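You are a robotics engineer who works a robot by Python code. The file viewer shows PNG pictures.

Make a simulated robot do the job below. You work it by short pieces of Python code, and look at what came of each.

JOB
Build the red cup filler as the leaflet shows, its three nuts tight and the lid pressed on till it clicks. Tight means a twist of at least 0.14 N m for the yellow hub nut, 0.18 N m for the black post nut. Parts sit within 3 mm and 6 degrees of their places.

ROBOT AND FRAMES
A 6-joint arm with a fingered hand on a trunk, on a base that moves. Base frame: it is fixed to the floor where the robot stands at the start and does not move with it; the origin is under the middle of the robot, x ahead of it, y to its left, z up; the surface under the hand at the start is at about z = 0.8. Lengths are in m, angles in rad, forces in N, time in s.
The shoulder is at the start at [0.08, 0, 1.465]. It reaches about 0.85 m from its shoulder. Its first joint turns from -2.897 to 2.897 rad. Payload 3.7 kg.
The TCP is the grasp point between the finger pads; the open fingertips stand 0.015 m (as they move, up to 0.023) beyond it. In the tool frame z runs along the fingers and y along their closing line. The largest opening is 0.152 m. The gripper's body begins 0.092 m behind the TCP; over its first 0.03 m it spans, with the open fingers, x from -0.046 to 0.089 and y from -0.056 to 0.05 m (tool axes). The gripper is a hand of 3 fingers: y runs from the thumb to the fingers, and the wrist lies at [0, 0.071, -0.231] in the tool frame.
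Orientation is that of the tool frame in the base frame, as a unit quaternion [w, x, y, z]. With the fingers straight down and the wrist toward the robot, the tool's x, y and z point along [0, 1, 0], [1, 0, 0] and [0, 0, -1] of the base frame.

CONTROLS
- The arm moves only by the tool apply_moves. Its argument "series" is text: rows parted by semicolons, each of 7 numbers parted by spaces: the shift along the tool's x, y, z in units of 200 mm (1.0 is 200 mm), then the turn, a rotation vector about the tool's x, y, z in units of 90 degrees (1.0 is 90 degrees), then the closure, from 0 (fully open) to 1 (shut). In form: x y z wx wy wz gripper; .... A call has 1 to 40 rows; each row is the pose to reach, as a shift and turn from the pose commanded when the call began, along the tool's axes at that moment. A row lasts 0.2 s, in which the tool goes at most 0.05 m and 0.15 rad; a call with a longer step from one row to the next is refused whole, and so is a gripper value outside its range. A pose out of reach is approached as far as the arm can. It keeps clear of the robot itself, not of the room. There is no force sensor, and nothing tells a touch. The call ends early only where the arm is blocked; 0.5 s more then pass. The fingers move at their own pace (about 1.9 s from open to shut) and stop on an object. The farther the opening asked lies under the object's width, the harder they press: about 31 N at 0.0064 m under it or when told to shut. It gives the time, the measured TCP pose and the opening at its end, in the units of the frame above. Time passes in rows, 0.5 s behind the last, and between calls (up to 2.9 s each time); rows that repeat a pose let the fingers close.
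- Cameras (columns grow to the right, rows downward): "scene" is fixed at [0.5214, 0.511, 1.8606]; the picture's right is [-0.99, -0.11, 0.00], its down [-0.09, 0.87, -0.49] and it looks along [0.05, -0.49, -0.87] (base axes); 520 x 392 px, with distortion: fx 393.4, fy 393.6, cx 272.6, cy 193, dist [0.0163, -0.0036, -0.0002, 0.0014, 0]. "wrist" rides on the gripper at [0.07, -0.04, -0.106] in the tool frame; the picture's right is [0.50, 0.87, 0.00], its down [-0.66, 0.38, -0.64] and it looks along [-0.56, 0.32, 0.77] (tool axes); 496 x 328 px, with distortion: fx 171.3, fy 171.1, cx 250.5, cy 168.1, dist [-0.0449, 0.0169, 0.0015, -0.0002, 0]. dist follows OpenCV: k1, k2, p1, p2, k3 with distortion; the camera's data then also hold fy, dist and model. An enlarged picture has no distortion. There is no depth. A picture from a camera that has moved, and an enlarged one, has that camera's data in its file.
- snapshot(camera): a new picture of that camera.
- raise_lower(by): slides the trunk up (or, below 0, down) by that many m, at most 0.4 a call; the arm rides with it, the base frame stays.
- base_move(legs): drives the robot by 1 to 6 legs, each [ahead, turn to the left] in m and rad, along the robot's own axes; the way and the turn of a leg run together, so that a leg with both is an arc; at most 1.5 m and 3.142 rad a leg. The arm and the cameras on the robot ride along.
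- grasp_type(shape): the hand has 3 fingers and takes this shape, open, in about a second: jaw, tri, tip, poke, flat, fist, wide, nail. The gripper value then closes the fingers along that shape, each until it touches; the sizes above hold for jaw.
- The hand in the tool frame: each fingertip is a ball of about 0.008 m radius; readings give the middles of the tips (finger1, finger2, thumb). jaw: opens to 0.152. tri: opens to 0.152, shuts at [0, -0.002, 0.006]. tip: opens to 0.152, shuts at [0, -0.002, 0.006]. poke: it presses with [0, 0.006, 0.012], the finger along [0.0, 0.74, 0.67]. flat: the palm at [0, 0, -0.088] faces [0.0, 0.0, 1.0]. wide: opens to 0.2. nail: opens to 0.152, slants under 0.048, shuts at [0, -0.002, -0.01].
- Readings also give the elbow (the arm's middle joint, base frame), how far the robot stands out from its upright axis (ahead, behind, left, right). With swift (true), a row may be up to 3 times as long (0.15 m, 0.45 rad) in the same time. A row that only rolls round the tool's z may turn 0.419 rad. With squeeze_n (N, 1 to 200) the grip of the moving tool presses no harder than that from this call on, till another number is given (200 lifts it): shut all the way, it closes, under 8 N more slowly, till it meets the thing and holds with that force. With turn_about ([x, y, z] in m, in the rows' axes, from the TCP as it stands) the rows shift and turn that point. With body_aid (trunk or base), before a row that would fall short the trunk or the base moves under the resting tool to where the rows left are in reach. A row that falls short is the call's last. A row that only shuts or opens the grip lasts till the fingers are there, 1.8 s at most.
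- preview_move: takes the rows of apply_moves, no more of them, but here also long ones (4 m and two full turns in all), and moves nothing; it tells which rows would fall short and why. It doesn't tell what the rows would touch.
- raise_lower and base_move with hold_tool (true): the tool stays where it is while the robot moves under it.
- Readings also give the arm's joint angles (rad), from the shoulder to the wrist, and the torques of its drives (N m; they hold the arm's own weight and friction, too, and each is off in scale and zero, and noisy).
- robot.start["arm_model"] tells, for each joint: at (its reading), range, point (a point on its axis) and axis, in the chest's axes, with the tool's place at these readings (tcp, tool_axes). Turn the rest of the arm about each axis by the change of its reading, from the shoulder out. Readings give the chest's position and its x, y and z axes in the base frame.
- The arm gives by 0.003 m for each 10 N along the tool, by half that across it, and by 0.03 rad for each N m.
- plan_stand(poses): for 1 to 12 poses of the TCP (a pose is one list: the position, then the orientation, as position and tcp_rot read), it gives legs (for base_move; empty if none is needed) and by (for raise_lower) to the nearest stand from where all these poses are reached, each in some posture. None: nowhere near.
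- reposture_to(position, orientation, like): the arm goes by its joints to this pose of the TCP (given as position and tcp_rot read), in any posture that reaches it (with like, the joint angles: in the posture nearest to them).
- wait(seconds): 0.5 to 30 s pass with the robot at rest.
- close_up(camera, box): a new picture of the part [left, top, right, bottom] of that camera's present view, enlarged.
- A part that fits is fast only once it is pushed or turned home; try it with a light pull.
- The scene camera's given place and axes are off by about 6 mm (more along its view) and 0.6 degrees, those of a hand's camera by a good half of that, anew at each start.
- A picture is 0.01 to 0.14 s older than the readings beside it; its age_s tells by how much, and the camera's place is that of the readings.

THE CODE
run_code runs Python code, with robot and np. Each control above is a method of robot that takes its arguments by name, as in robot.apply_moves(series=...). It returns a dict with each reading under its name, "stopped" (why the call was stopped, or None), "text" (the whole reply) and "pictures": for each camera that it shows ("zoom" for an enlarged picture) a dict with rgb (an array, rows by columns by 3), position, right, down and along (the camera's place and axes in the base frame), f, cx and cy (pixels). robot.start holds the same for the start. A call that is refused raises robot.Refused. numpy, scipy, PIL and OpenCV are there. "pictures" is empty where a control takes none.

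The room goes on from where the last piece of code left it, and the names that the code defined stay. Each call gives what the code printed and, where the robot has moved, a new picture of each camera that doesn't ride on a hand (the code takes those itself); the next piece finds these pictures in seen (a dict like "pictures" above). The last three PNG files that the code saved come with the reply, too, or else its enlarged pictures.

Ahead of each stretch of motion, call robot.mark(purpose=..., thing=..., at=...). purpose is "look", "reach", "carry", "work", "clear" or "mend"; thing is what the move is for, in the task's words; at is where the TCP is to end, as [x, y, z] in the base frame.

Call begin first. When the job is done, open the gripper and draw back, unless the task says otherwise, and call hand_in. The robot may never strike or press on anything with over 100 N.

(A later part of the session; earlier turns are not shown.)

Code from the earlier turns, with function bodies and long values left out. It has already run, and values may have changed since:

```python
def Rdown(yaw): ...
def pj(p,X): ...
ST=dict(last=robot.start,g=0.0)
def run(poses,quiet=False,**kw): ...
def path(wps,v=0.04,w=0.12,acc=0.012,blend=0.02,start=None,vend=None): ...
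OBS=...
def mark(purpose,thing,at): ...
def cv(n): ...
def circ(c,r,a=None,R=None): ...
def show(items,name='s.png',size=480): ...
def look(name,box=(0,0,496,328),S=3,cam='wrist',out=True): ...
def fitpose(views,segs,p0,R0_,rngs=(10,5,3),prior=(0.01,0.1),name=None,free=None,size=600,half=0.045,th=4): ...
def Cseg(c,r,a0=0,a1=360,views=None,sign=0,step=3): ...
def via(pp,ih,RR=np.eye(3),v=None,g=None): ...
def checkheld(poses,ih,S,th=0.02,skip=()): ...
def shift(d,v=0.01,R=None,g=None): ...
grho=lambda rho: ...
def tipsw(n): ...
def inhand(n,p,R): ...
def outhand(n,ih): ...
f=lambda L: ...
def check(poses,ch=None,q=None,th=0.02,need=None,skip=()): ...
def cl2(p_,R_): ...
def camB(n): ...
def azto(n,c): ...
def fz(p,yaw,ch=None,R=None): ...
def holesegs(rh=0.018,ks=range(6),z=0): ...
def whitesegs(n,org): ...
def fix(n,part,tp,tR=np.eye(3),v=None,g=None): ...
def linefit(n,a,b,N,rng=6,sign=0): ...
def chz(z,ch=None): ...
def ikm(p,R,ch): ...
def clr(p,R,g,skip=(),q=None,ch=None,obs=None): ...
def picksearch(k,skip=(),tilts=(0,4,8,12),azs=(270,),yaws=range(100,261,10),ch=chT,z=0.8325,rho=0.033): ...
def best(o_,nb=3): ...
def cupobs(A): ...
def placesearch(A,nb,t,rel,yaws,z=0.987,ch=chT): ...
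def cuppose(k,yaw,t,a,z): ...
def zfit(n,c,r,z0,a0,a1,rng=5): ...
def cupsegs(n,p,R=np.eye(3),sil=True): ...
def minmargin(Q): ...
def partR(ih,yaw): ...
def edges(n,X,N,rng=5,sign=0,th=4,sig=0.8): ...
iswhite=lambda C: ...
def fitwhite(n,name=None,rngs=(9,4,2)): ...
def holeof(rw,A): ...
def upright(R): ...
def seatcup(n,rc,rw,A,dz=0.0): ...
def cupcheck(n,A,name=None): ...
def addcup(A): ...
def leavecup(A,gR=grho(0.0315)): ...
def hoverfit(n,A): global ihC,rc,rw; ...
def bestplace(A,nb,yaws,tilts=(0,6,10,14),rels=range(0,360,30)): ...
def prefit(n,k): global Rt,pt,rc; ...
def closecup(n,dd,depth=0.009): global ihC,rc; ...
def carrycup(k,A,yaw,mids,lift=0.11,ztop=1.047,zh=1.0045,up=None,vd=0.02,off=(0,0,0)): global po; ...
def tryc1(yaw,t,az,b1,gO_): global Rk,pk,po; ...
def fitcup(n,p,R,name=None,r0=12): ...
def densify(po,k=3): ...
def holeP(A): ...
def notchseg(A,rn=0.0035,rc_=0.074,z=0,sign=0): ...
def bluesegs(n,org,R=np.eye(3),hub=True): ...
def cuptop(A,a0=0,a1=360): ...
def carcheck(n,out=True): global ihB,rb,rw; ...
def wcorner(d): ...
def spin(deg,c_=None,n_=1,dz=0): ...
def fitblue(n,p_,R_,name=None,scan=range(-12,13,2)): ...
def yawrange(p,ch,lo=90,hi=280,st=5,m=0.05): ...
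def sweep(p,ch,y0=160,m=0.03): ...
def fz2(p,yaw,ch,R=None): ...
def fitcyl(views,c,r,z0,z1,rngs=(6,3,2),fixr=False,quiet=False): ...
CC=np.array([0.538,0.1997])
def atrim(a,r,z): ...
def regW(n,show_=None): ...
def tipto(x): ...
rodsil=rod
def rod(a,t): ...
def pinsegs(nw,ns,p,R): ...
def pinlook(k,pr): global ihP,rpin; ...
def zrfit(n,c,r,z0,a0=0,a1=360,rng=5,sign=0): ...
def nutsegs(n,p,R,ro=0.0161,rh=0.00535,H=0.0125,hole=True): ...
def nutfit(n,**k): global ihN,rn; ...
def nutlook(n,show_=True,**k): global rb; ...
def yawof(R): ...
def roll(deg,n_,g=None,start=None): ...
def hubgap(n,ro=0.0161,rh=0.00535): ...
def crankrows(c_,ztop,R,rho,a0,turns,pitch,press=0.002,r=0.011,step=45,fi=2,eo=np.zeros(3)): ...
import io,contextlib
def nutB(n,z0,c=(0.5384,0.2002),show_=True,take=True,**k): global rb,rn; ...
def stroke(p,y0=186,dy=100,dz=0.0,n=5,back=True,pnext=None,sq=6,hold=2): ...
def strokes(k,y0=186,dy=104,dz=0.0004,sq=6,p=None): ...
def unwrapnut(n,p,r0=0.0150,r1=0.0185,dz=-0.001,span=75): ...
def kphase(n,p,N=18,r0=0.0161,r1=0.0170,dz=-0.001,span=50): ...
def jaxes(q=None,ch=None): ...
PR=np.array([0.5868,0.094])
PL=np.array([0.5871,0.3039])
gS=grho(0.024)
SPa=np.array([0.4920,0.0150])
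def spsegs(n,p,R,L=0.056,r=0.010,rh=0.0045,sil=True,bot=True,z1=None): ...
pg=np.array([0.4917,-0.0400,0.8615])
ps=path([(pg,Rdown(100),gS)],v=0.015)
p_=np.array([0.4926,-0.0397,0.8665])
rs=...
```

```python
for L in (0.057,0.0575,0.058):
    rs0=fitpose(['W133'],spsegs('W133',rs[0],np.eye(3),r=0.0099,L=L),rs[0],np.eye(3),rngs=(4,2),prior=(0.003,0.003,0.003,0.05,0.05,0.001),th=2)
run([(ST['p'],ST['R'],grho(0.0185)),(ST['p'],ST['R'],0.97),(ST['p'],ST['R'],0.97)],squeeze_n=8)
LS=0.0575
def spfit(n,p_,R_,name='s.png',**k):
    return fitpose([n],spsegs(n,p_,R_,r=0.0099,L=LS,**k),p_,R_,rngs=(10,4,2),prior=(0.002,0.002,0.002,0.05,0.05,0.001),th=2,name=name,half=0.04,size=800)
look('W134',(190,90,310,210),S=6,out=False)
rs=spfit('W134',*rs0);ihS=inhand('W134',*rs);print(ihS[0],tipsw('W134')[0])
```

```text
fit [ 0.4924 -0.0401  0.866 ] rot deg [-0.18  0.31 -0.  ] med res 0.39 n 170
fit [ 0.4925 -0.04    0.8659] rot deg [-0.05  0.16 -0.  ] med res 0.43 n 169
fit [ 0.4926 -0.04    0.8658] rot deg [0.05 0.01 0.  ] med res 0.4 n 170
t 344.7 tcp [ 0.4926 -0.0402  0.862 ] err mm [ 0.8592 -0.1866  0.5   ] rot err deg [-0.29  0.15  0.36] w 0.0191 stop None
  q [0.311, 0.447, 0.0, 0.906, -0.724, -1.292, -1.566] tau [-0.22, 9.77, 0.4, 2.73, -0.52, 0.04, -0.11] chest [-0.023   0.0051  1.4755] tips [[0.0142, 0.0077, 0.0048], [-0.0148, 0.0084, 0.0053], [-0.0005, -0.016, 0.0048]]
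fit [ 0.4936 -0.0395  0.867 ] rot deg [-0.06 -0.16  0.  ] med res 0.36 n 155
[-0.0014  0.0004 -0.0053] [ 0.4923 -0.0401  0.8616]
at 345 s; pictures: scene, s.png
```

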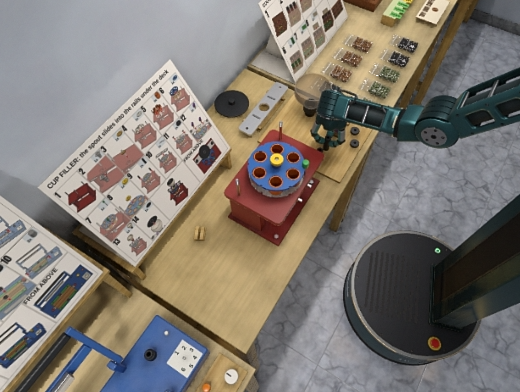

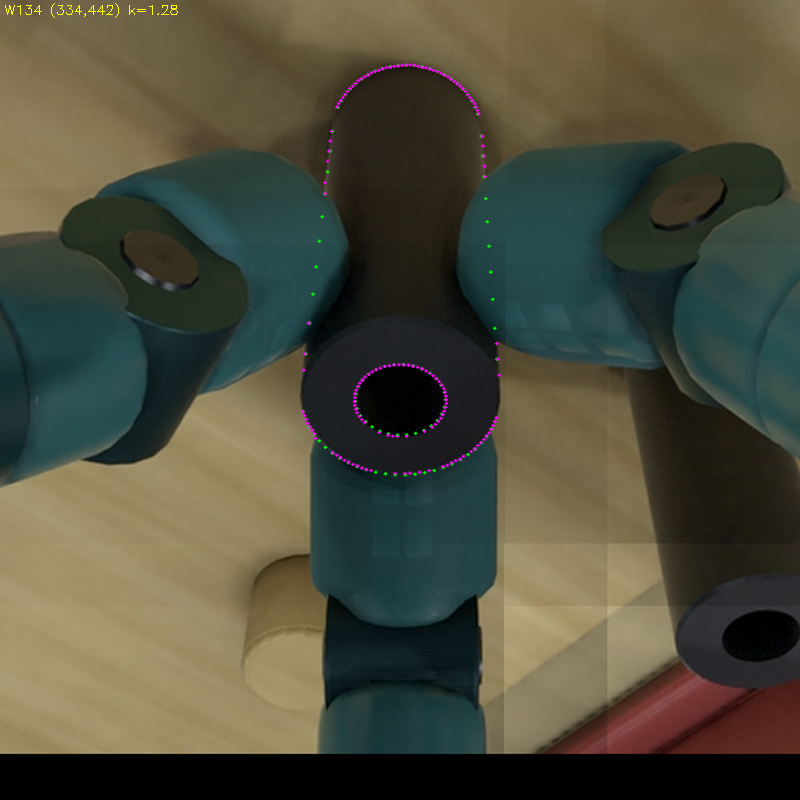

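```python
ihS=(np.array([-0.0008,0.0003,-0.0053]),ihS[1])
HS=[(0,0,-z,0.011) for z in (0.0,0.012,0.024,0.036,0.047)]
p0=ST['p'].copy()
ps=path([(p0+[0,0,0.012],None,None,0.008),(p0+[0,0,0.10],Rdown(104),None),(np.array([0.508,-0.01,1.085]),Rdown(122),None),(np.array([0.55,0.16,1.108]),Rdown(142),None),(np.r_[PL-[0.0005,0.003],1.106],Rdown(160),None),(np.r_[PL-[0.0005,0],1.086],Rdown(160),None,0.015)],v=0.045,blend=0.025)
Q=check(ps,skip=('sp1',),need=0.005);checkheld(ps,ihS,HS,skip=('sp1',));print(minmargin(Q),len(ps))
mark('carry','black spacer',np.r_[PL,1.002]);run(ps)
look('W135',(170,50,330,220),S=6,out=False)
rs=spfit('W135',*outhand('W135',ihS));print(inhand('W135',*rs)[0],tipsw('W135')[0])
```

```text
rows 18 ik err 2e-05 limit margin 0.23 max step 0.16 end q [-0.26  0.91  0.    0.88 -0.55 -1.35 -2.22]
  near: {}
  held near: {'table': (np.float64(15.3), 0), 'tray': (np.float64(5.0), 0), 'postL': (np.float64(7.3), 17)}
0.23001287931799808 18
t 348.9 tcp [0.587  0.3058 1.0857] err mm [ 0.438   1.9213 -0.3   ] rot err deg [-0.26  0.39  0.38] w 0.0192 stop None
  q [-0.258, 0.918, 0.0, 0.86, -0.55, -1.347, -2.225] tau [0.99, 14.39, -0.06, 3.13, -0.34, 0.44, -0.07] chest [-0.023   0.0053  1.4755] tips [[0.0132, 0.008, 0.0049], [-0.0148, 0.0084, 0.0053], [-0.0005, -0.016, 0.0048]]
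fit [0.5873 0.3064 1.0904] rot deg [ 0.62 -0.12 59.73] med res 0.39 n 168
[-0.0017  0.0003 -0.0051] [0.587  0.3048 1.0853]
at 349 s; pictures: scene, s.png
```

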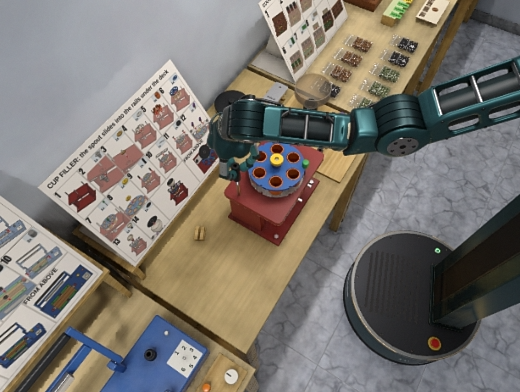

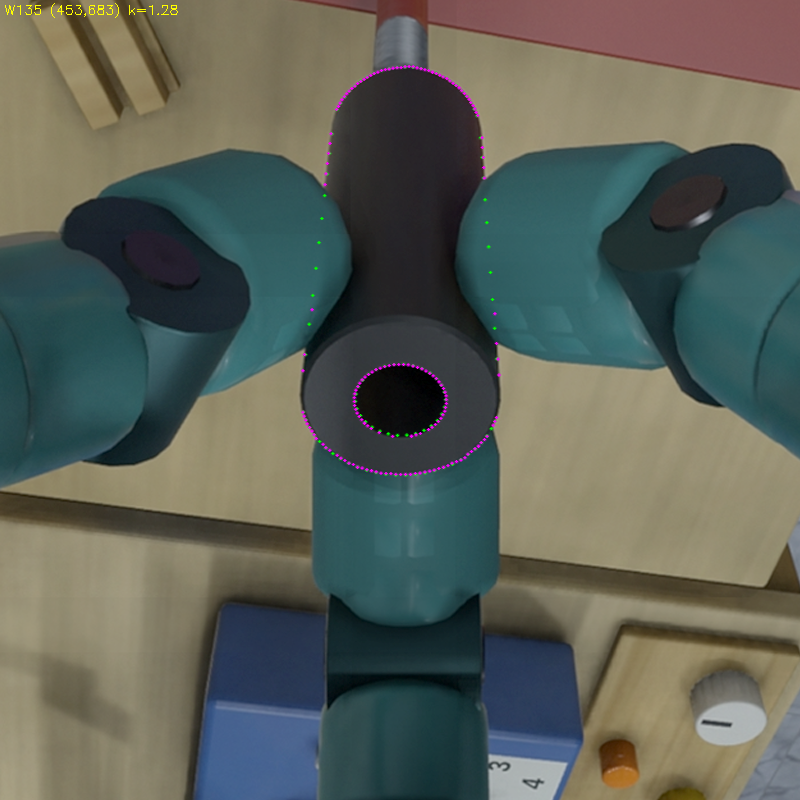

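```python
look('W135f',(130,0,400,130),S=5)
c=cv('S131');uv=pj(dict(cv('S131')),np.r_[PL,1.03])[0]/6+[40,60];print(uv)
look('S135',(uv[0]-25,uv[1]-25,uv[0]+25,uv[1]+25),S=6,cam='scene',out=False)
print('scene cam',camB('S135'),'az',np.degrees(np.arctan2(*(camB('S135')[:2]-PL)[::-1])),'wrist az',np.degrees(np.arctan2(*(camB('W135')[:2]-PL)[::-1])))
bot=rs[0]+rs[1]@[0,0,-LS];print('bottom',bot)
show([('W135f',np.r_[PL,0.985],0.045,[circ(np.r_[PL,0.95],0.004),circ(np.r_[PL,1.026],0.004),circ(bot,0.0099)]),('S135',np.r_[PL,1.02],0.045,[circ(np.r_[PL,0.95],0.004),circ(np.r_[PL,1.026],0.004),circ(bot,0.0099)])],'s.png',size=700)
```

```text
[237.0638 178.8663]
scene cam [0.2664 0.6783 1.8527] az 130.5744367186027 wrist az -80.81038988542089
bottom [0.5872 0.307  1.0329]
at 349 s; pictures: W135f.png, s.png
```

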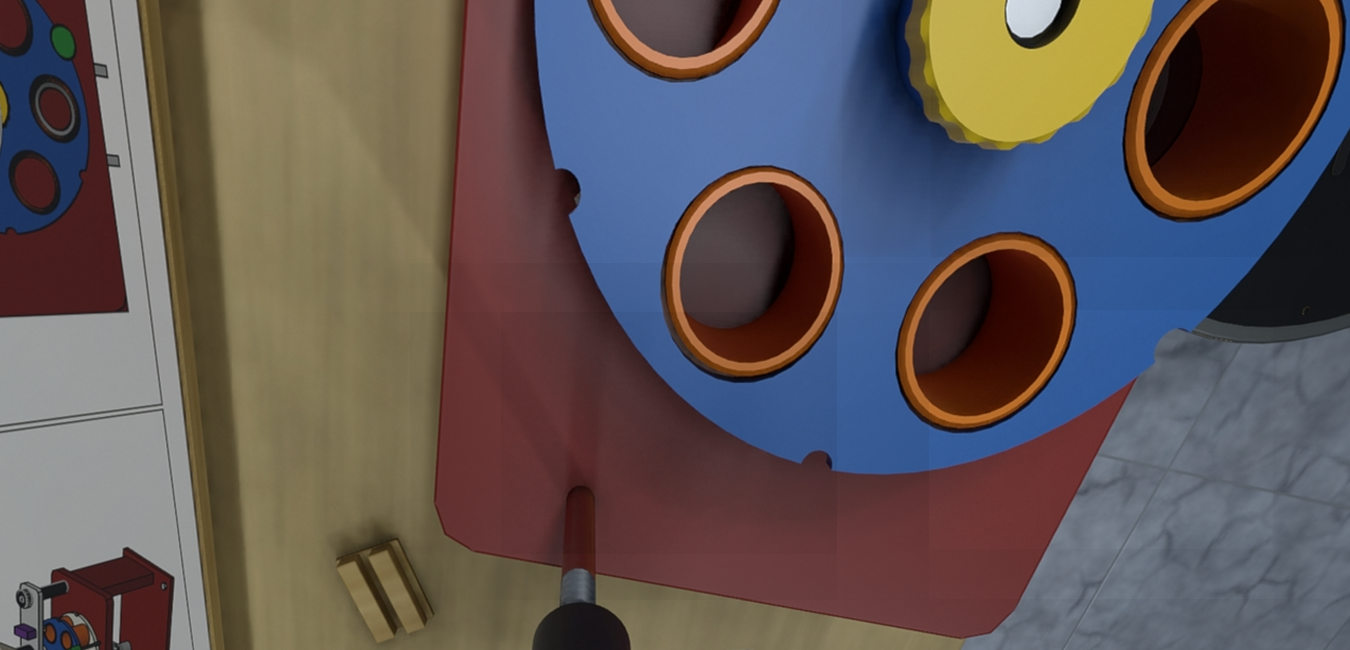

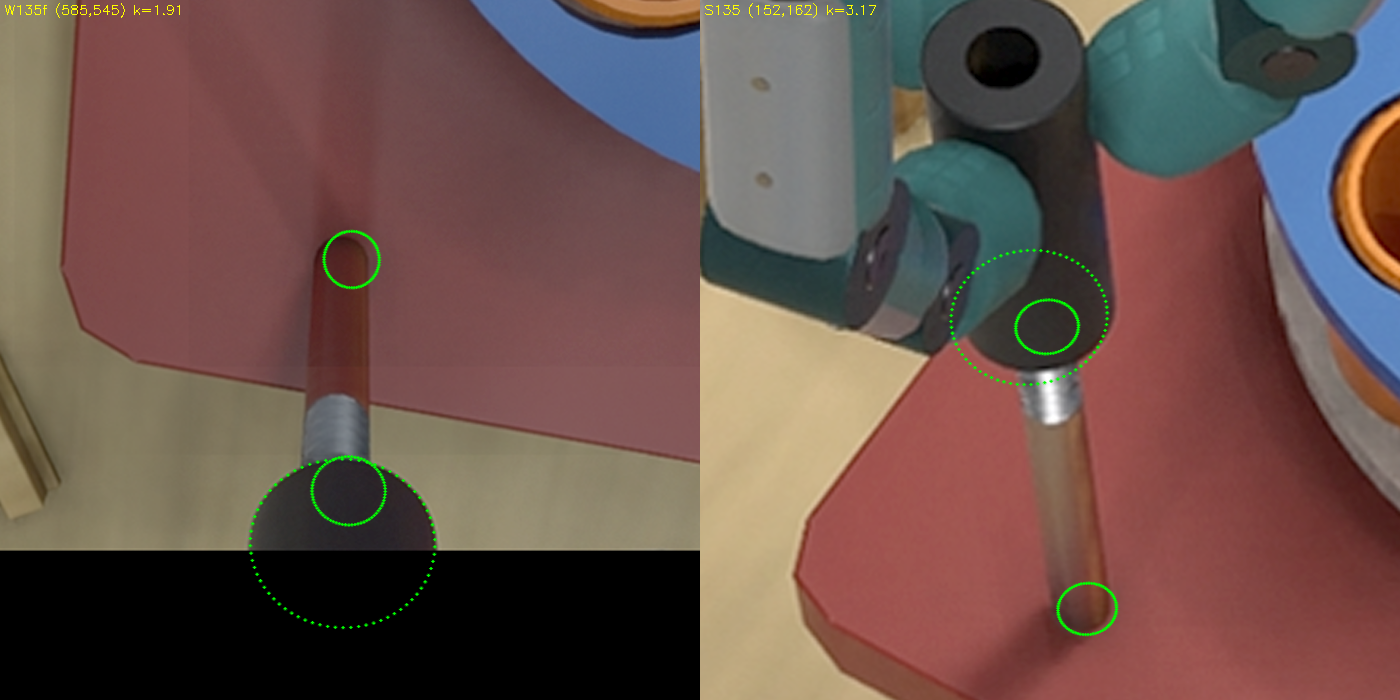

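```python
def postfit(n,P,z1=1.018,base=True,name=None):
    p_=np.r_[P[:2],0.950];d=camB(n)-p_;az=np.degrees(np.arctan2(d[1],d[0]))
    sg=rodsil(n,p_,np.eye(3),0.004,0.003,z1-0.950,num=40)+([Cseg([0,0,0],0.004,az-70,az+70,step=5)] if base else [])
    return fitpose([n],sg,p_,np.eye(3),rngs=(8,4,2),prior=(0.003,0.003,0.0001,0.001,0.001,0.001),th=2,name=name,half=0.05,size=700)
pw=postfit('W135f',PL+[0.0012,0.0008],name='a.png')
rb=fitblue('W135f',np.array([0.539,0.2005,0.993]),np.eye(3),scan=[0])
print('post-disc',pw[0]-rb[0],'nominal',PL-CC[:2])
psn=postfit('S135',PL,z1=1.012)
ss=fitpose(['S135'],[Cseg([0,0,0],0.0099,step=4),Cseg([0,0,0],0.0045,step=8),Cseg([0,0,-LS],0.0099,130-60,130+80,step=4)]+rodsil('S135',rs[0],np.eye(3),0.0099,-LS+0.002,-0.025,sides=(1,)),rs[0]+[0,-0.002,0],np.eye(3),rngs=(6,3,2),prior=(0.003,0.003,0.0002,0.01,0.01,0.001),th=2,name='b.png',half=0.05,size=700)
print('scene: spacer bottom - post',(ss[0]+ss[1]@[0,0,-LS]-psn[0])[:2],'top',(ss[0]-psn[0])[:2]);print('wrist: bottom - post',(bot-pw[0])[:2],'top',(rs[0]-pw[0])[:2])
```

```text
fit [0.5885 0.3048 0.95  ] rot deg [-0.01  0.01  0.  ] med res 0.17 n 108
fit [0.5388 0.2    0.9932] rot deg [ 0.02 -0.09 -0.88] med res 0.18 n 168
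post-disc [ 0.0497  0.1048 -0.0432] nominal [0.0491 0.1042]
fit [0.5879 0.304  0.95  ] rot deg [-0.01  0.01  0.  ] med res 0.17 n 108
fit [0.5874 0.3047 1.0904] rot deg [0.31 0.19 0.  ] med res 0.19 n 187
scene: spacer bottom - post [-0.0007  0.001 ] top [-0.0005  0.0007]
wrist: bottom - post [-0.0013  0.0022] top [-0.0011  0.0016]
at 349 s; pictures: a.png, b.png
```

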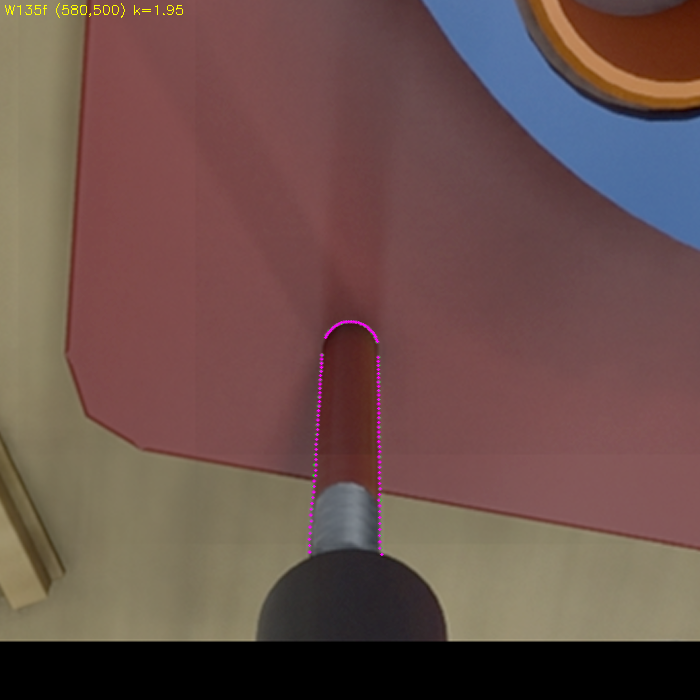

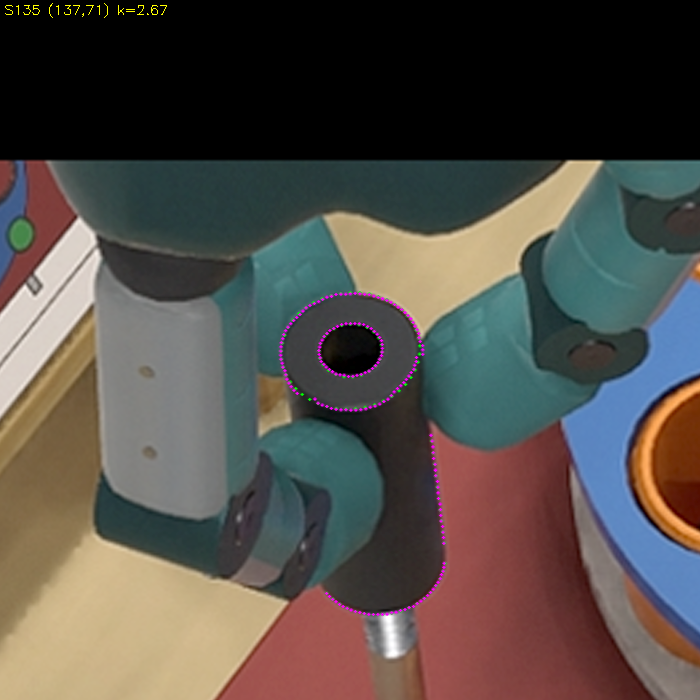

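```python
def spalign(n,P,ih,sn=None):
    global rs
    look(n,(170,50,330,220),S=6,out=False)
    with contextlib.redirect_stdout(io.StringIO()):
        rs=spfit(n,*outhand(n,ih),name=None);bot=rs[0]+rs[1]@[0,0,-LS]
        pw=postfit(n,P,z1=min(1.018,bot[2]-0.022))
    az=np.arctan2(*(camB(n)[:2]-pw[0][:2])[::-1]);lw=np.array([-np.sin(az),np.cos(az)]);dw=(bot-pw[0])[:2]
    print('wrist: bottom-post mm',(dw*1000).round(2),'top',((rs[0]-pw[0])[:2]*1000).round(2),'bottom z',bot[2].round(4),'in hand',inhand(n,*rs)[0],'post',pw[0][:2])
    if sn:
        uv=pj(cv('S131'),np.r_[P[:2],1.03])[0]/6+[40,60]
        look(sn,(uv[0]-25,uv[1]-25,uv[0]+25,uv[1]+25),S=6,cam='scene',out=False)
        a=np.arctan2(*(camB(sn)[:2]-P[:2])[::-1]);ad=np.degrees(a);ls=np.array([-np.sin(a),np.cos(a)])
        with contextlib.redirect_stdout(io.StringIO()):
            psn=postfit(sn,P,z1=min(1.012,bot[2]-0.022));p0_=rs[0]+np.r_[(psn[0]-pw[0])[:2],0]
            ss=fitpose([sn],[Cseg([0,0,0],0.0099,step=4),Cseg([0,0,0],0.0045,step=8),Cseg([0,0,-LS],0.0099,ad-70,ad+80,step=4)]+rodsil(sn,p0_,np.eye(3),0.0099,-LS+0.002,-0.025),p0_,np.eye(3),rngs=(6,3,2),prior=(0.003,0.003,0.0002,0.01,0.01,0.001),th=2,name='b.png',half=0.06,size=700)
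        ds=(ss[0]+ss[1]@[0,0,-LS]-psn[0])[:2]
        x=np.linalg.lstsq(np.array([lw/0.15,ls/0.25,[lw[1]/1.0,-lw[0]/1.0]]),np.array([lw@dw/0.15,ls@ds/0.25,np.array([lw[1],-lw[0]])@dw/1.0]),rcond=None)[0]
        print('scene',(ds*1000).round(2),'fused',(x*1000).round(2));return x,bot
    return dw,bot
run(path([shift([0.0012,-0.0016,-0.0045])],v=0.004))
d_,bot=spalign('W136',PL+[0.001,0.0005],ihS,'S136')
```

```text
t 349.4 tcp [0.5875 0.3022 1.0809] err mm [-0.2898 -0.117  -0.6   ] rot err deg [-0.26  0.39  0.38] w 0.0192 stop None
  q [-0.253, 0.918, 0.0, 0.843, -0.548, -1.33, -2.22] tau [0.05, 14.39, 0.29, 3.31, -0.53, 0.44, -0.12] chest [-0.0228  0.0053  1.4755] tips [[0.0132, 0.008, 0.0049], [-0.0148, 0.0084, 0.0053], [-0.0005, -0.016, 0.0048]]
wrist: bottom-post mm [0.46 0.11] top [ 0.78 -0.42] bottom z 1.0275 in hand [-0.0017  0.0003 -0.0051] post [0.5867 0.3049]
scene [ 1.25 -1.42] fused [ 0.53 -0.47]
at 349 s; pictures: scene, b.png
```

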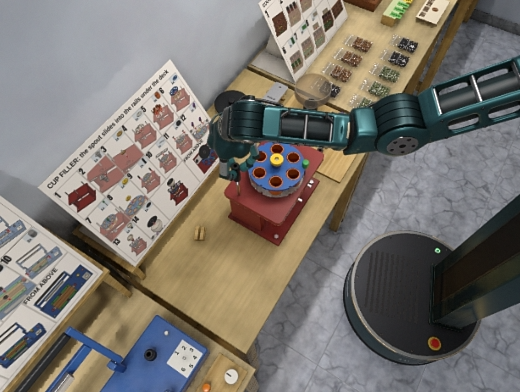

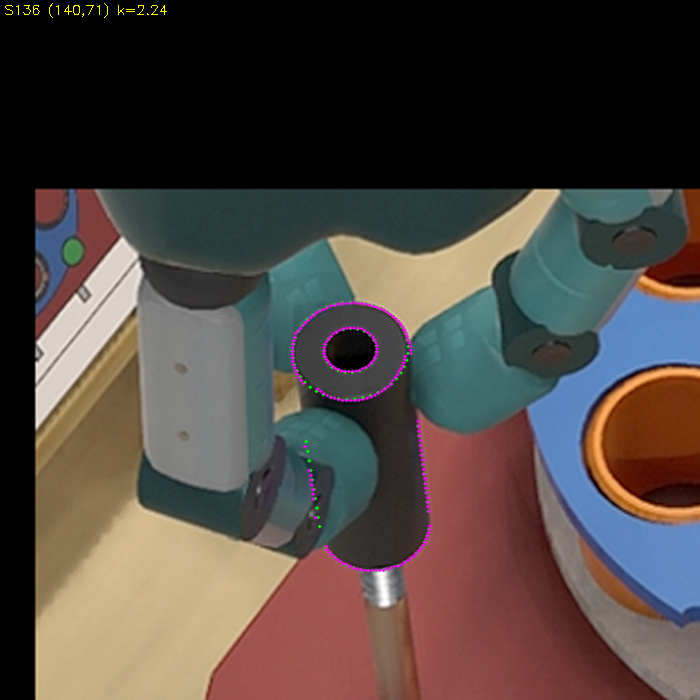

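```python
run(path([shift([-0.0004,0.0003,-0.001]),shift([-0.0004,0.0003,-0.008])],v=0.003,blend=0))
d_,bot=spalign('W137',PL+[0.0005,0.0005],ihS)
```

```text
t 350.3 tcp [0.587  0.3052 1.0732] err mm [-0.3822  2.5508 -0.3   ] rot err deg [-0.26  0.39  0.38] w 0.0192 stop None
  q [-0.253, 0.913, 0.0, 0.824, -0.553, -1.309, -2.206] tau [0.15, 14.31, 0.34, 3.26, -0.35, 0.26, -0.16] chest [-0.0229  0.0054  1.4755] tips [[0.0132, 0.008, 0.0049], [-0.0148, 0.0084, 0.0053], [-0.0005, -0.016, 0.0048]]
wrist: bottom-post mm [ 0.27 -0.24] top [ 0.54 -0.8 ] bottom z 1.0202 in hand [-0.0017  0.0002 -0.0051] post [0.5869 0.3067]
at 350 s; pictures: scene, 2305_zoom.png, 2306_zoom.png, 2307_zoom.png
```

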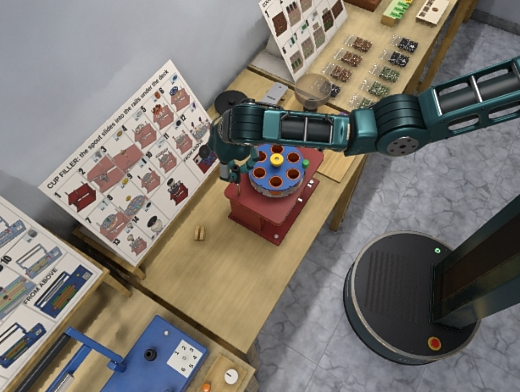

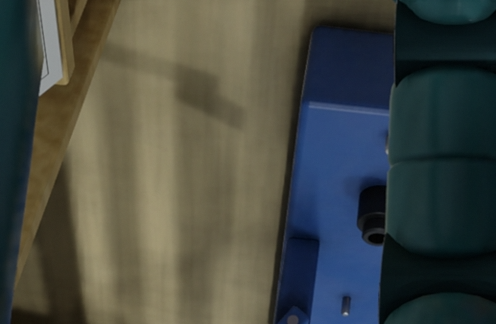

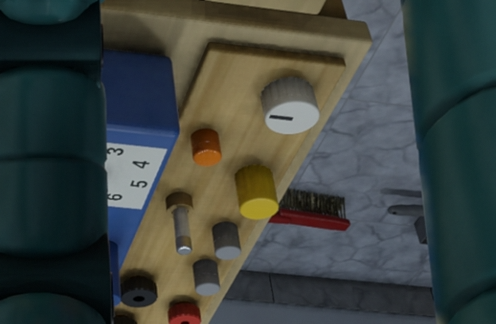

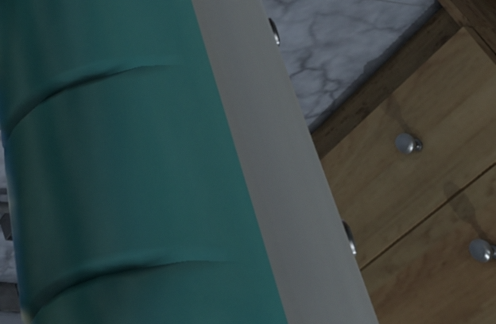

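```python
p0=ST['p'].copy()
ps=path([(p0+[-0.0002,0.0003,-0.03],Rdown(162),None,0.012),(np.r_[p0[:2]+[-0.0002,0.0003],1.010],Rdown(164),None,0.015),(np.r_[p0[:2]+[-0.0002,0.0003],1.0035],Rdown(164),None,0.004)],v=0.015,acc=0.006,blend=0)
Q=check(ps,skip=('postL',),need=0.003);print(minmargin(Q),len(ps))
run(ps)
look('W138',(170,50,330,220),S=6,out=False)
rs=spfit('W138',*outhand('W138',ihS));print(inhand('W138',*rs)[0],tipsw('W138')[0])
```

```text
rows 8 ik err 1e-05 limit margin 0.492 max step 0.07 end q [-0.25  0.93  0.    0.53 -0.59 -1.03 -2.1 ]
  near: {'white': (10.3, 7, 'fing')}
0.4923584728109208 8
t 352.1 tcp [0.586  0.3036 1.0022] err mm [-1.214   0.6711 -1.3   ] rot err deg [-0.17  0.15  0.28] w 0.0192 stop None
  q [-0.25, 0.942, 0.0, 0.494, -0.597, -1.016, -2.094] tau [0.17, 14.21, -0.01, 2.56, -0.49, 0.27, -0.09] chest [-0.023   0.0053  1.4755] tips [[0.0132, 0.008, 0.0049], [-0.0148, 0.0084, 0.0053], [-0.0005, -0.016, 0.0048]]
fit [0.5874 0.3053 1.0069] rot deg [ 0.11  0.12 63.7 ] med res 0.44 n 137
[-0.0021  0.0004 -0.0048] [0.5872 0.3032 1.0021]
at 352 s; pictures: scene, s.png
```

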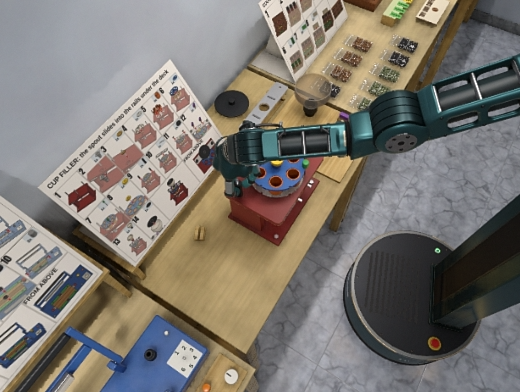

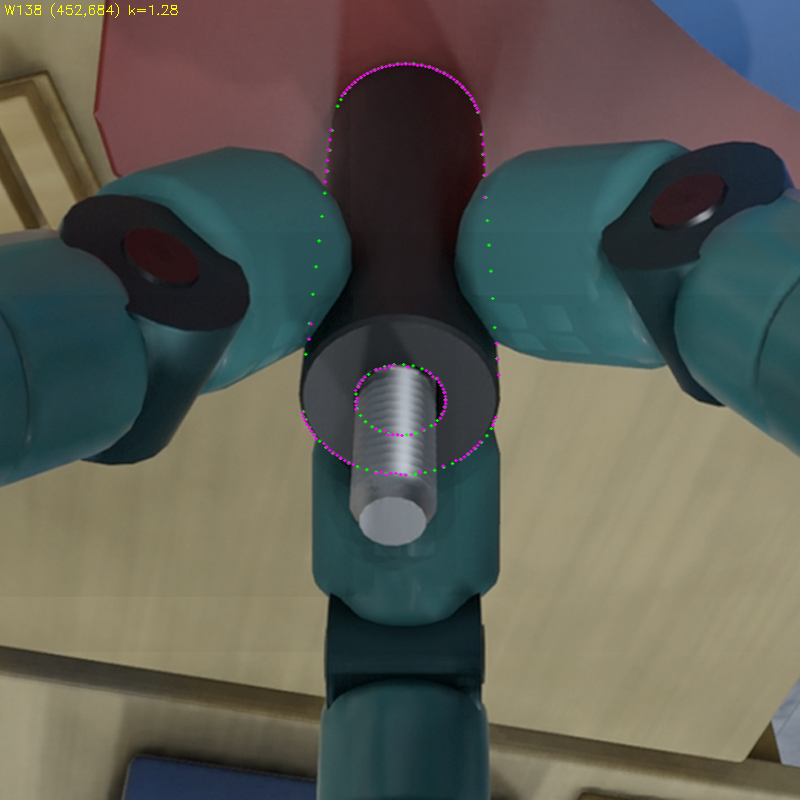

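```python
OBS['spL']=('c',PL.copy(),0.010,0.95,1.008);del OBS['sp1']
p0=ST['p'].copy();g1=grho(0.0215)
ps0=[(p0,ST['R'],g1)]
ps=path([(p0+[0,0,0.05],Rdown(163),gS,0.02),(np.array([0.55,0.18,1.068]),Rdown(142),gS),(np.r_[SPa+[0.003,0.002],1.04],Rdown(112),gS),(np.r_[SPa-[0.0005,0.0005],0.96],Rdown(94),gS),(np.r_[SPa-[0.0005,0.0005],0.888],Rdown(90),gS,0.025)],v=0.045,blend=0.025,start=ps0[-1])
Q=check(ps0+ps,need=0.0005);print(minmargin(Q),len(ps))
mark('clear','black spacer',p0+[0,0,0.05]);run(ps0,quiet=True)
mark('reach','second black spacer',np.r_[SPa,0.8615]);run(ps)
look('W139',(190,70,310,200),S=6,out=False)
rs=spfit('W139',np.r_[SPa,0.8665],np.eye(3));print(inhand('W139',*rs)[0],tipsw('W139')[0])
```

```text
rows 19 ik err 2e-05 limit margin 0.226 max step 0.17 end q [ 0.19  0.47  0.    0.96 -0.69 -1.55 -1.39]
  near: {'deck': (19.7, 17, 'fing'), 'postL': (8.1, 0, 'fing'), 'sp2': (11.2, 18, 'fing'), 'white': (6.9, 0, 'fing'), 'spL': (2.3, 0, 'fing')}
0.22570111280565675 18
t 357.3 tcp [0.4925 0.015  0.8886] err mm [0.974  0.4823 0.6   ] rot err deg [-0.19  0.31  0.02] w 0.0327 stop None
  q [0.187, 0.483, 0.0, 0.944, -0.693, -1.548, -1.388] tau [-0.65, 9.94, -0.01, 3.06, -0.62, -0.07, -0.11] chest [-0.023   0.0051  1.4755] tips [[0.021, 0.0113, 0.0055], [-0.021, 0.0123, 0.0059], [0.0, -0.0244, 0.0057]]
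fit [0.4935 0.0145 0.8666] rot deg [-0.01 -0.07 -0.  ] med res 0.35 n 180
[-0.0015  0.0005  0.0212] [0.4921 0.0141 0.8879]
at 357 s; pictures: scene, s.png
```

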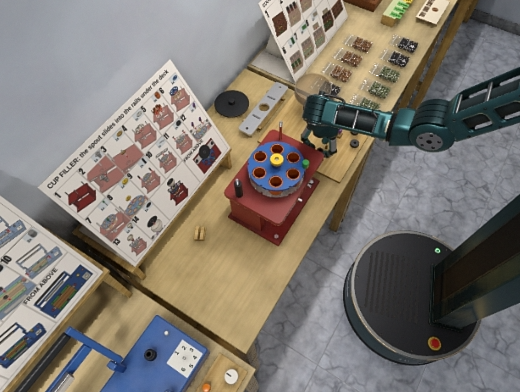

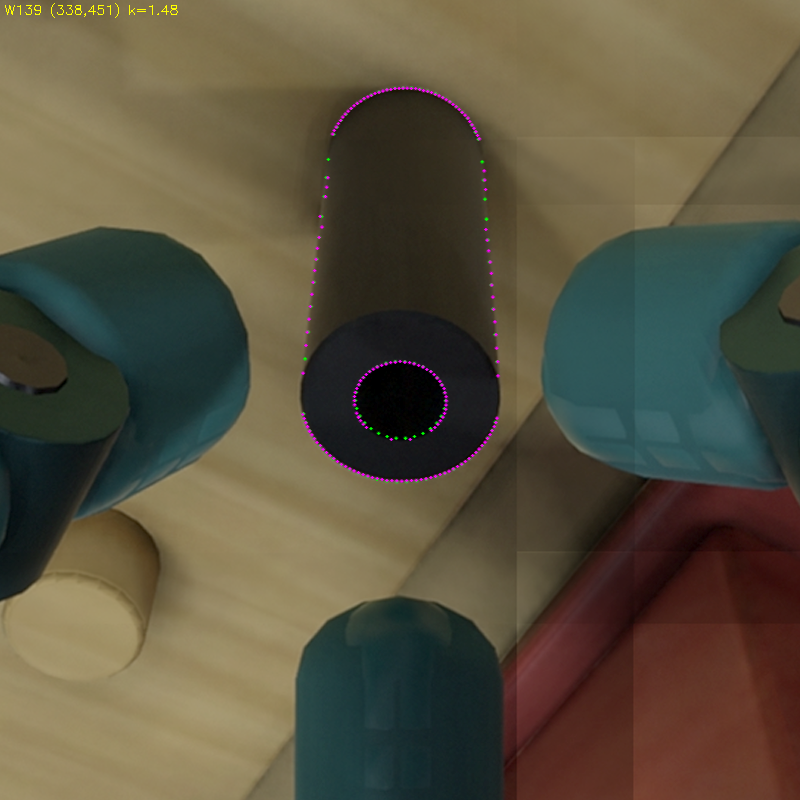

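```python
pg=np.r_[ST['p'][:2]+[0.0003,0.0002],0.8610]
ps=path([(pg,None,gS)],v=0.015);ps+=[(pg,ST['R'],grho(0.021)),(pg,ST['R'],grho(0.0185)),(pg,ST['R'],0.97),(pg,ST['R'],0.97)]
Q=check(ps,skip=('sp2',),need=0.005)
run(ps,squeeze_n=8)
look('W140',(190,90,310,210),S=6,out=False)
rs=spfit('W140',*rs);ihS=inhand('W140',*rs);print(ihS[0],tipsw('W140')[0])
```

```text
rows 7 ik err 0.0 limit margin 0.486 max step 0.09 end q [ 0.19  0.52  0.    0.77 -0.7  -1.44 -1.3 ]
  near: {'deck': (14.3, 2, 'palm')}
t 360.3 tcp [0.4917 0.0144 0.8617] err mm [-0.1494 -0.3193  0.7   ] rot err deg [-0.1   0.45  0.02] w 0.0221 stop None
  q [0.185, 0.531, 0.0, 0.756, -0.7, -1.436, -1.295] tau [-0.19, 9.93, 0.37, 2.82, -0.56, -0.2, -0.09] chest [-0.023   0.0052  1.4755] tips [[0.0143, 0.0077, 0.0054], [-0.0126, 0.0077, 0.004], [-0.0002, -0.0173, 0.0057]]
fit [0.4927 0.0135 0.8678] rot deg [ 1.2  -0.53 -0.  ] med res 0.39 n 146
[-0.0005 -0.0007 -0.0065] [0.4921 0.0142 0.8613]
at 360 s; pictures: scene, s.png
```

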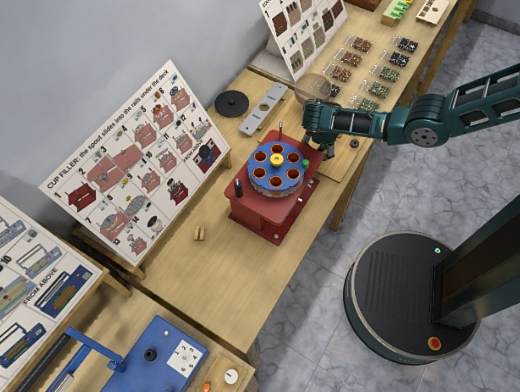

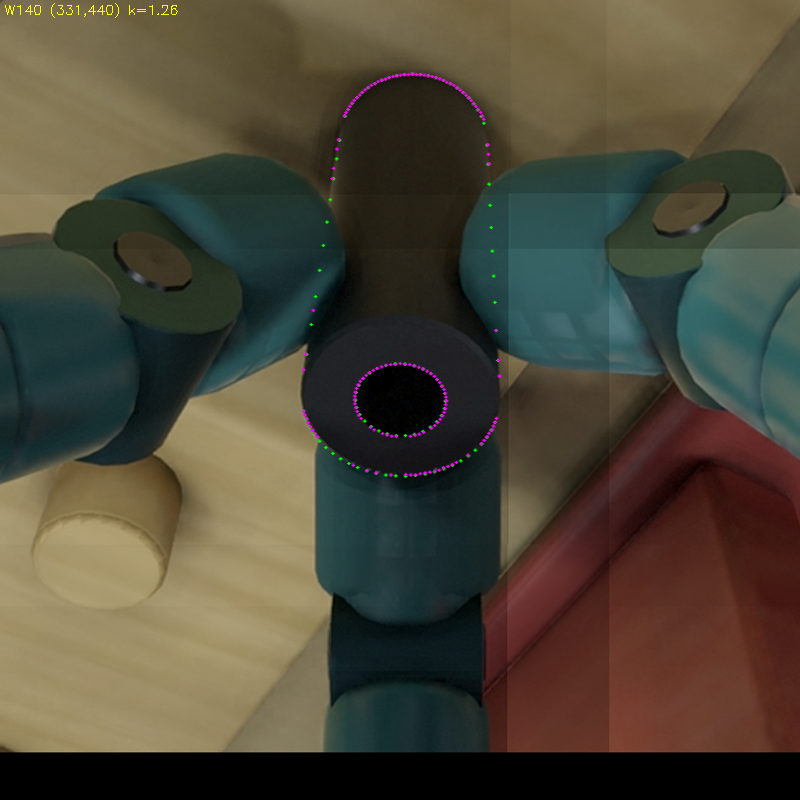

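```python
p0=ST['p'].copy()
Rp=partR(ihS,115);tp,tR,_=via(np.r_[PR-[0.0003,0.0003],1.026+0.006+LS],ihS,Rp)
ps=path([(p0+[0,0,0.012],None,None,0.008),(p0+[0,0,0.11],Rdown(95),None),(np.array([0.515,0.03,1.085]),Rdown(114),None),(tp+[-0.004,-0.003,0.02],tR,None),(tp,tR,None,0.015)],v=0.045,blend=0.02)
Q=check(ps,skip=('sp2',),need=0.005);checkheld(ps,ihS,HS,skip=('sp2',));print(minmargin(Q),len(ps))
mark('carry','second black spacer',np.r_[PR,1.002]);run(ps)
d_,bot=spalign('W141',PR,ihS,'S141');print(np.degrees(rs[1][:2,2]))
```

```text
rows 13 ik err 2e-05 limit margin 0.154 max step 0.17 end q [ 0.05  0.77  0.    1.15 -0.72 -1.73 -1.94]
  near: {'deck': (18.7, 0, 'palm')}
  held near: {'table': (np.float64(16.0), 0), 'tray': (np.float64(5.7), 0), 'postR': (np.float64(5.5), 12)}
0.15362134375711944 13
t 363.5 tcp [0.587  0.0938 1.0831] err mm [ 1.258  -0.1428  0.1192] rot err deg [ 0.07  0.16 -0.04] w 0.0216 stop None
  q [0.052, 0.778, 0.0, 1.131, -0.716, -1.726, -1.936] tau [0.25, 12.13, 0.45, 3.04, -0.52, 0.17, -0.15] chest [-0.023   0.0052  1.4755] tips [[0.0132, 0.0077, 0.0043], [-0.0126, 0.0077, 0.004], [-0.0002, -0.0173, 0.0057]]
wrist: bottom-post mm [0.08 0.08] top [0.21 0.25] bottom z 1.0307 in hand [-0.0012 -0.0004 -0.0053] post [0.588  0.0941]
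scene [ 0.22 -1.3 ] fused [-0.25 -0.35]
[0.1263 0.1698]
at 363 s; pictures: scene, b.png
```

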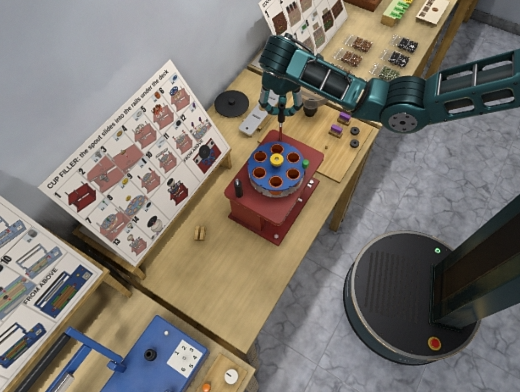

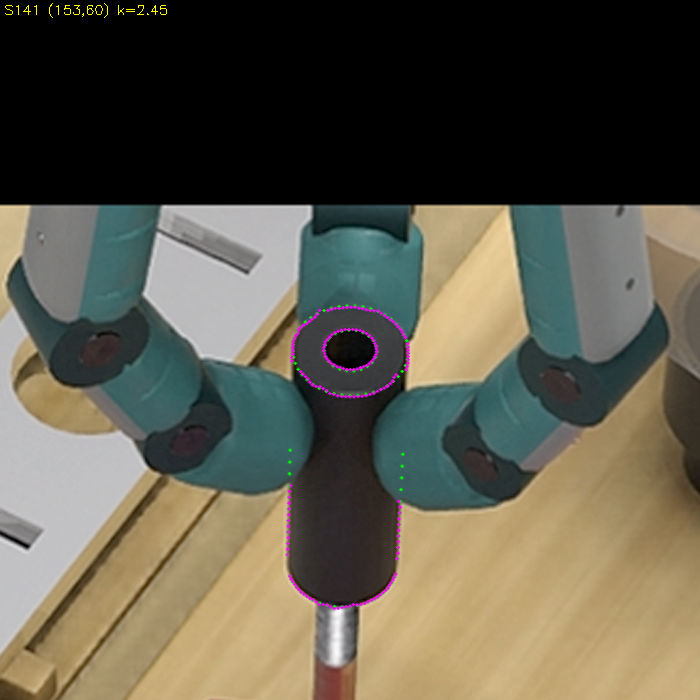

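```python
run(path([shift([0.0002,0.0002,-0.002]),shift([0.0002,0.0002,-0.011])],v=0.004,blend=0))
d_,bot=spalign('W142',PR+[0.001,0],ihS)
show([('W142',rs[0],0.05)],'s.png',size=500)
```

```text
t 364.3 tcp [0.5858 0.0957 1.0728] err mm [-0.1385  1.5276  0.8192] rot err deg [ 0.17  0.21 -0.04] w 0.0216 stop None
  q [0.052, 0.773, 0.0, 1.103, -0.712, -1.7, -1.913] tau [0.3, 12.46, 0.33, 3.02, -0.56, 0.27, -0.15] chest [-0.023   0.0051  1.4755] tips [[0.0132, 0.0077, 0.0043], [-0.0126, 0.0077, 0.004], [-0.0002, -0.0173, 0.0057]]
wrist: bottom-post mm [0.44 0.1 ] top [0.69 0.29] bottom z 1.0199 in hand [-0.0012 -0.0004 -0.0053] post [0.5874 0.0951]
at 364 s; pictures: scene, s.png
```

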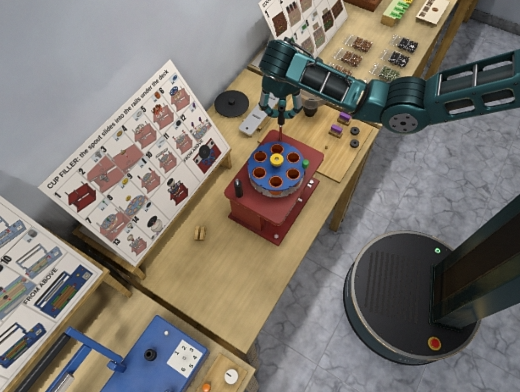

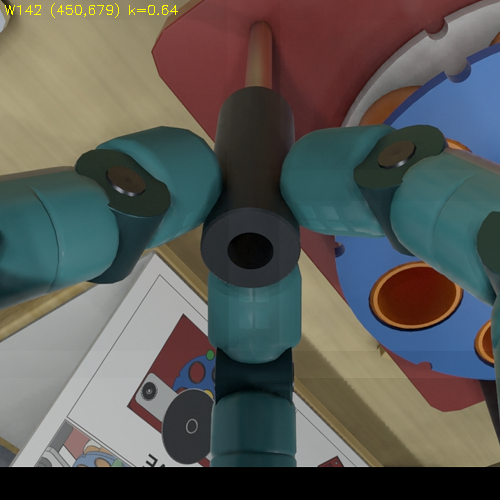

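```python
p0=ST['p'].copy()
ps=path([(np.r_[p0[:2]+[-0.0004,-0.0002],1.009],None,None,0.015),(np.r_[p0[:2]+[-0.0004,-0.0002],1.0022],None,None,0.004)],v=0.015,acc=0.006,blend=0)
Q=check(ps,skip=('postR',),need=0.003);print(minmargin(Q),len(ps))
run(ps)
look('W143',(170,50,330,220),S=6,out=False)
rs=spfit('W143',*outhand('W143',ihS),name=None);print(inhand('W143',*rs)[0],tipsw('W143')[0])
look('W143f',S=3)
show([('W75b',(0.7483,-0.0736,0.821),0.13),('W76b',(0.7483,-0.0736,0.821),0.13),('W77b',(0.7483,-0.0736,0.821),0.13),('S78',(0.7483,-0.0736,0.821),0.13)],'s.png',size=600)
```

```text
rows 8 ik err 0.0 limit margin 0.315 max step 0.05 end q [ 0.05  0.75  0.    0.89 -0.71 -1.52 -1.76]
  near: {}
0.3147527363209843 8
t 366.2 tcp [0.5866 0.095  1.0011] err mm [ 1.0026  1.0789 -1.1   ] rot err deg [-0.34  0.22 -0.15] w 0.0214 stop None
  q [0.049, 0.757, 0.0, 0.866, -0.716, -1.51, -1.745] tau [0.17, 12.85, -0.08, 2.59, -0.67, 0.08, -0.12] chest [-0.0229  0.0055  1.4755] tips [[0.0132, 0.0077, 0.0043], [-0.0126, 0.0077, 0.004], [-0.0002, -0.0173, 0.0057]]
fit [0.5904 0.0972 1.003 ] rot deg [-1.24  1.53 24.94] med res 0.4 n 125
[-0.004   0.0009 -0.0025] [0.5871 0.0946 1.0007]
at 366 s; pictures: scene, W143f.png, s.png
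```

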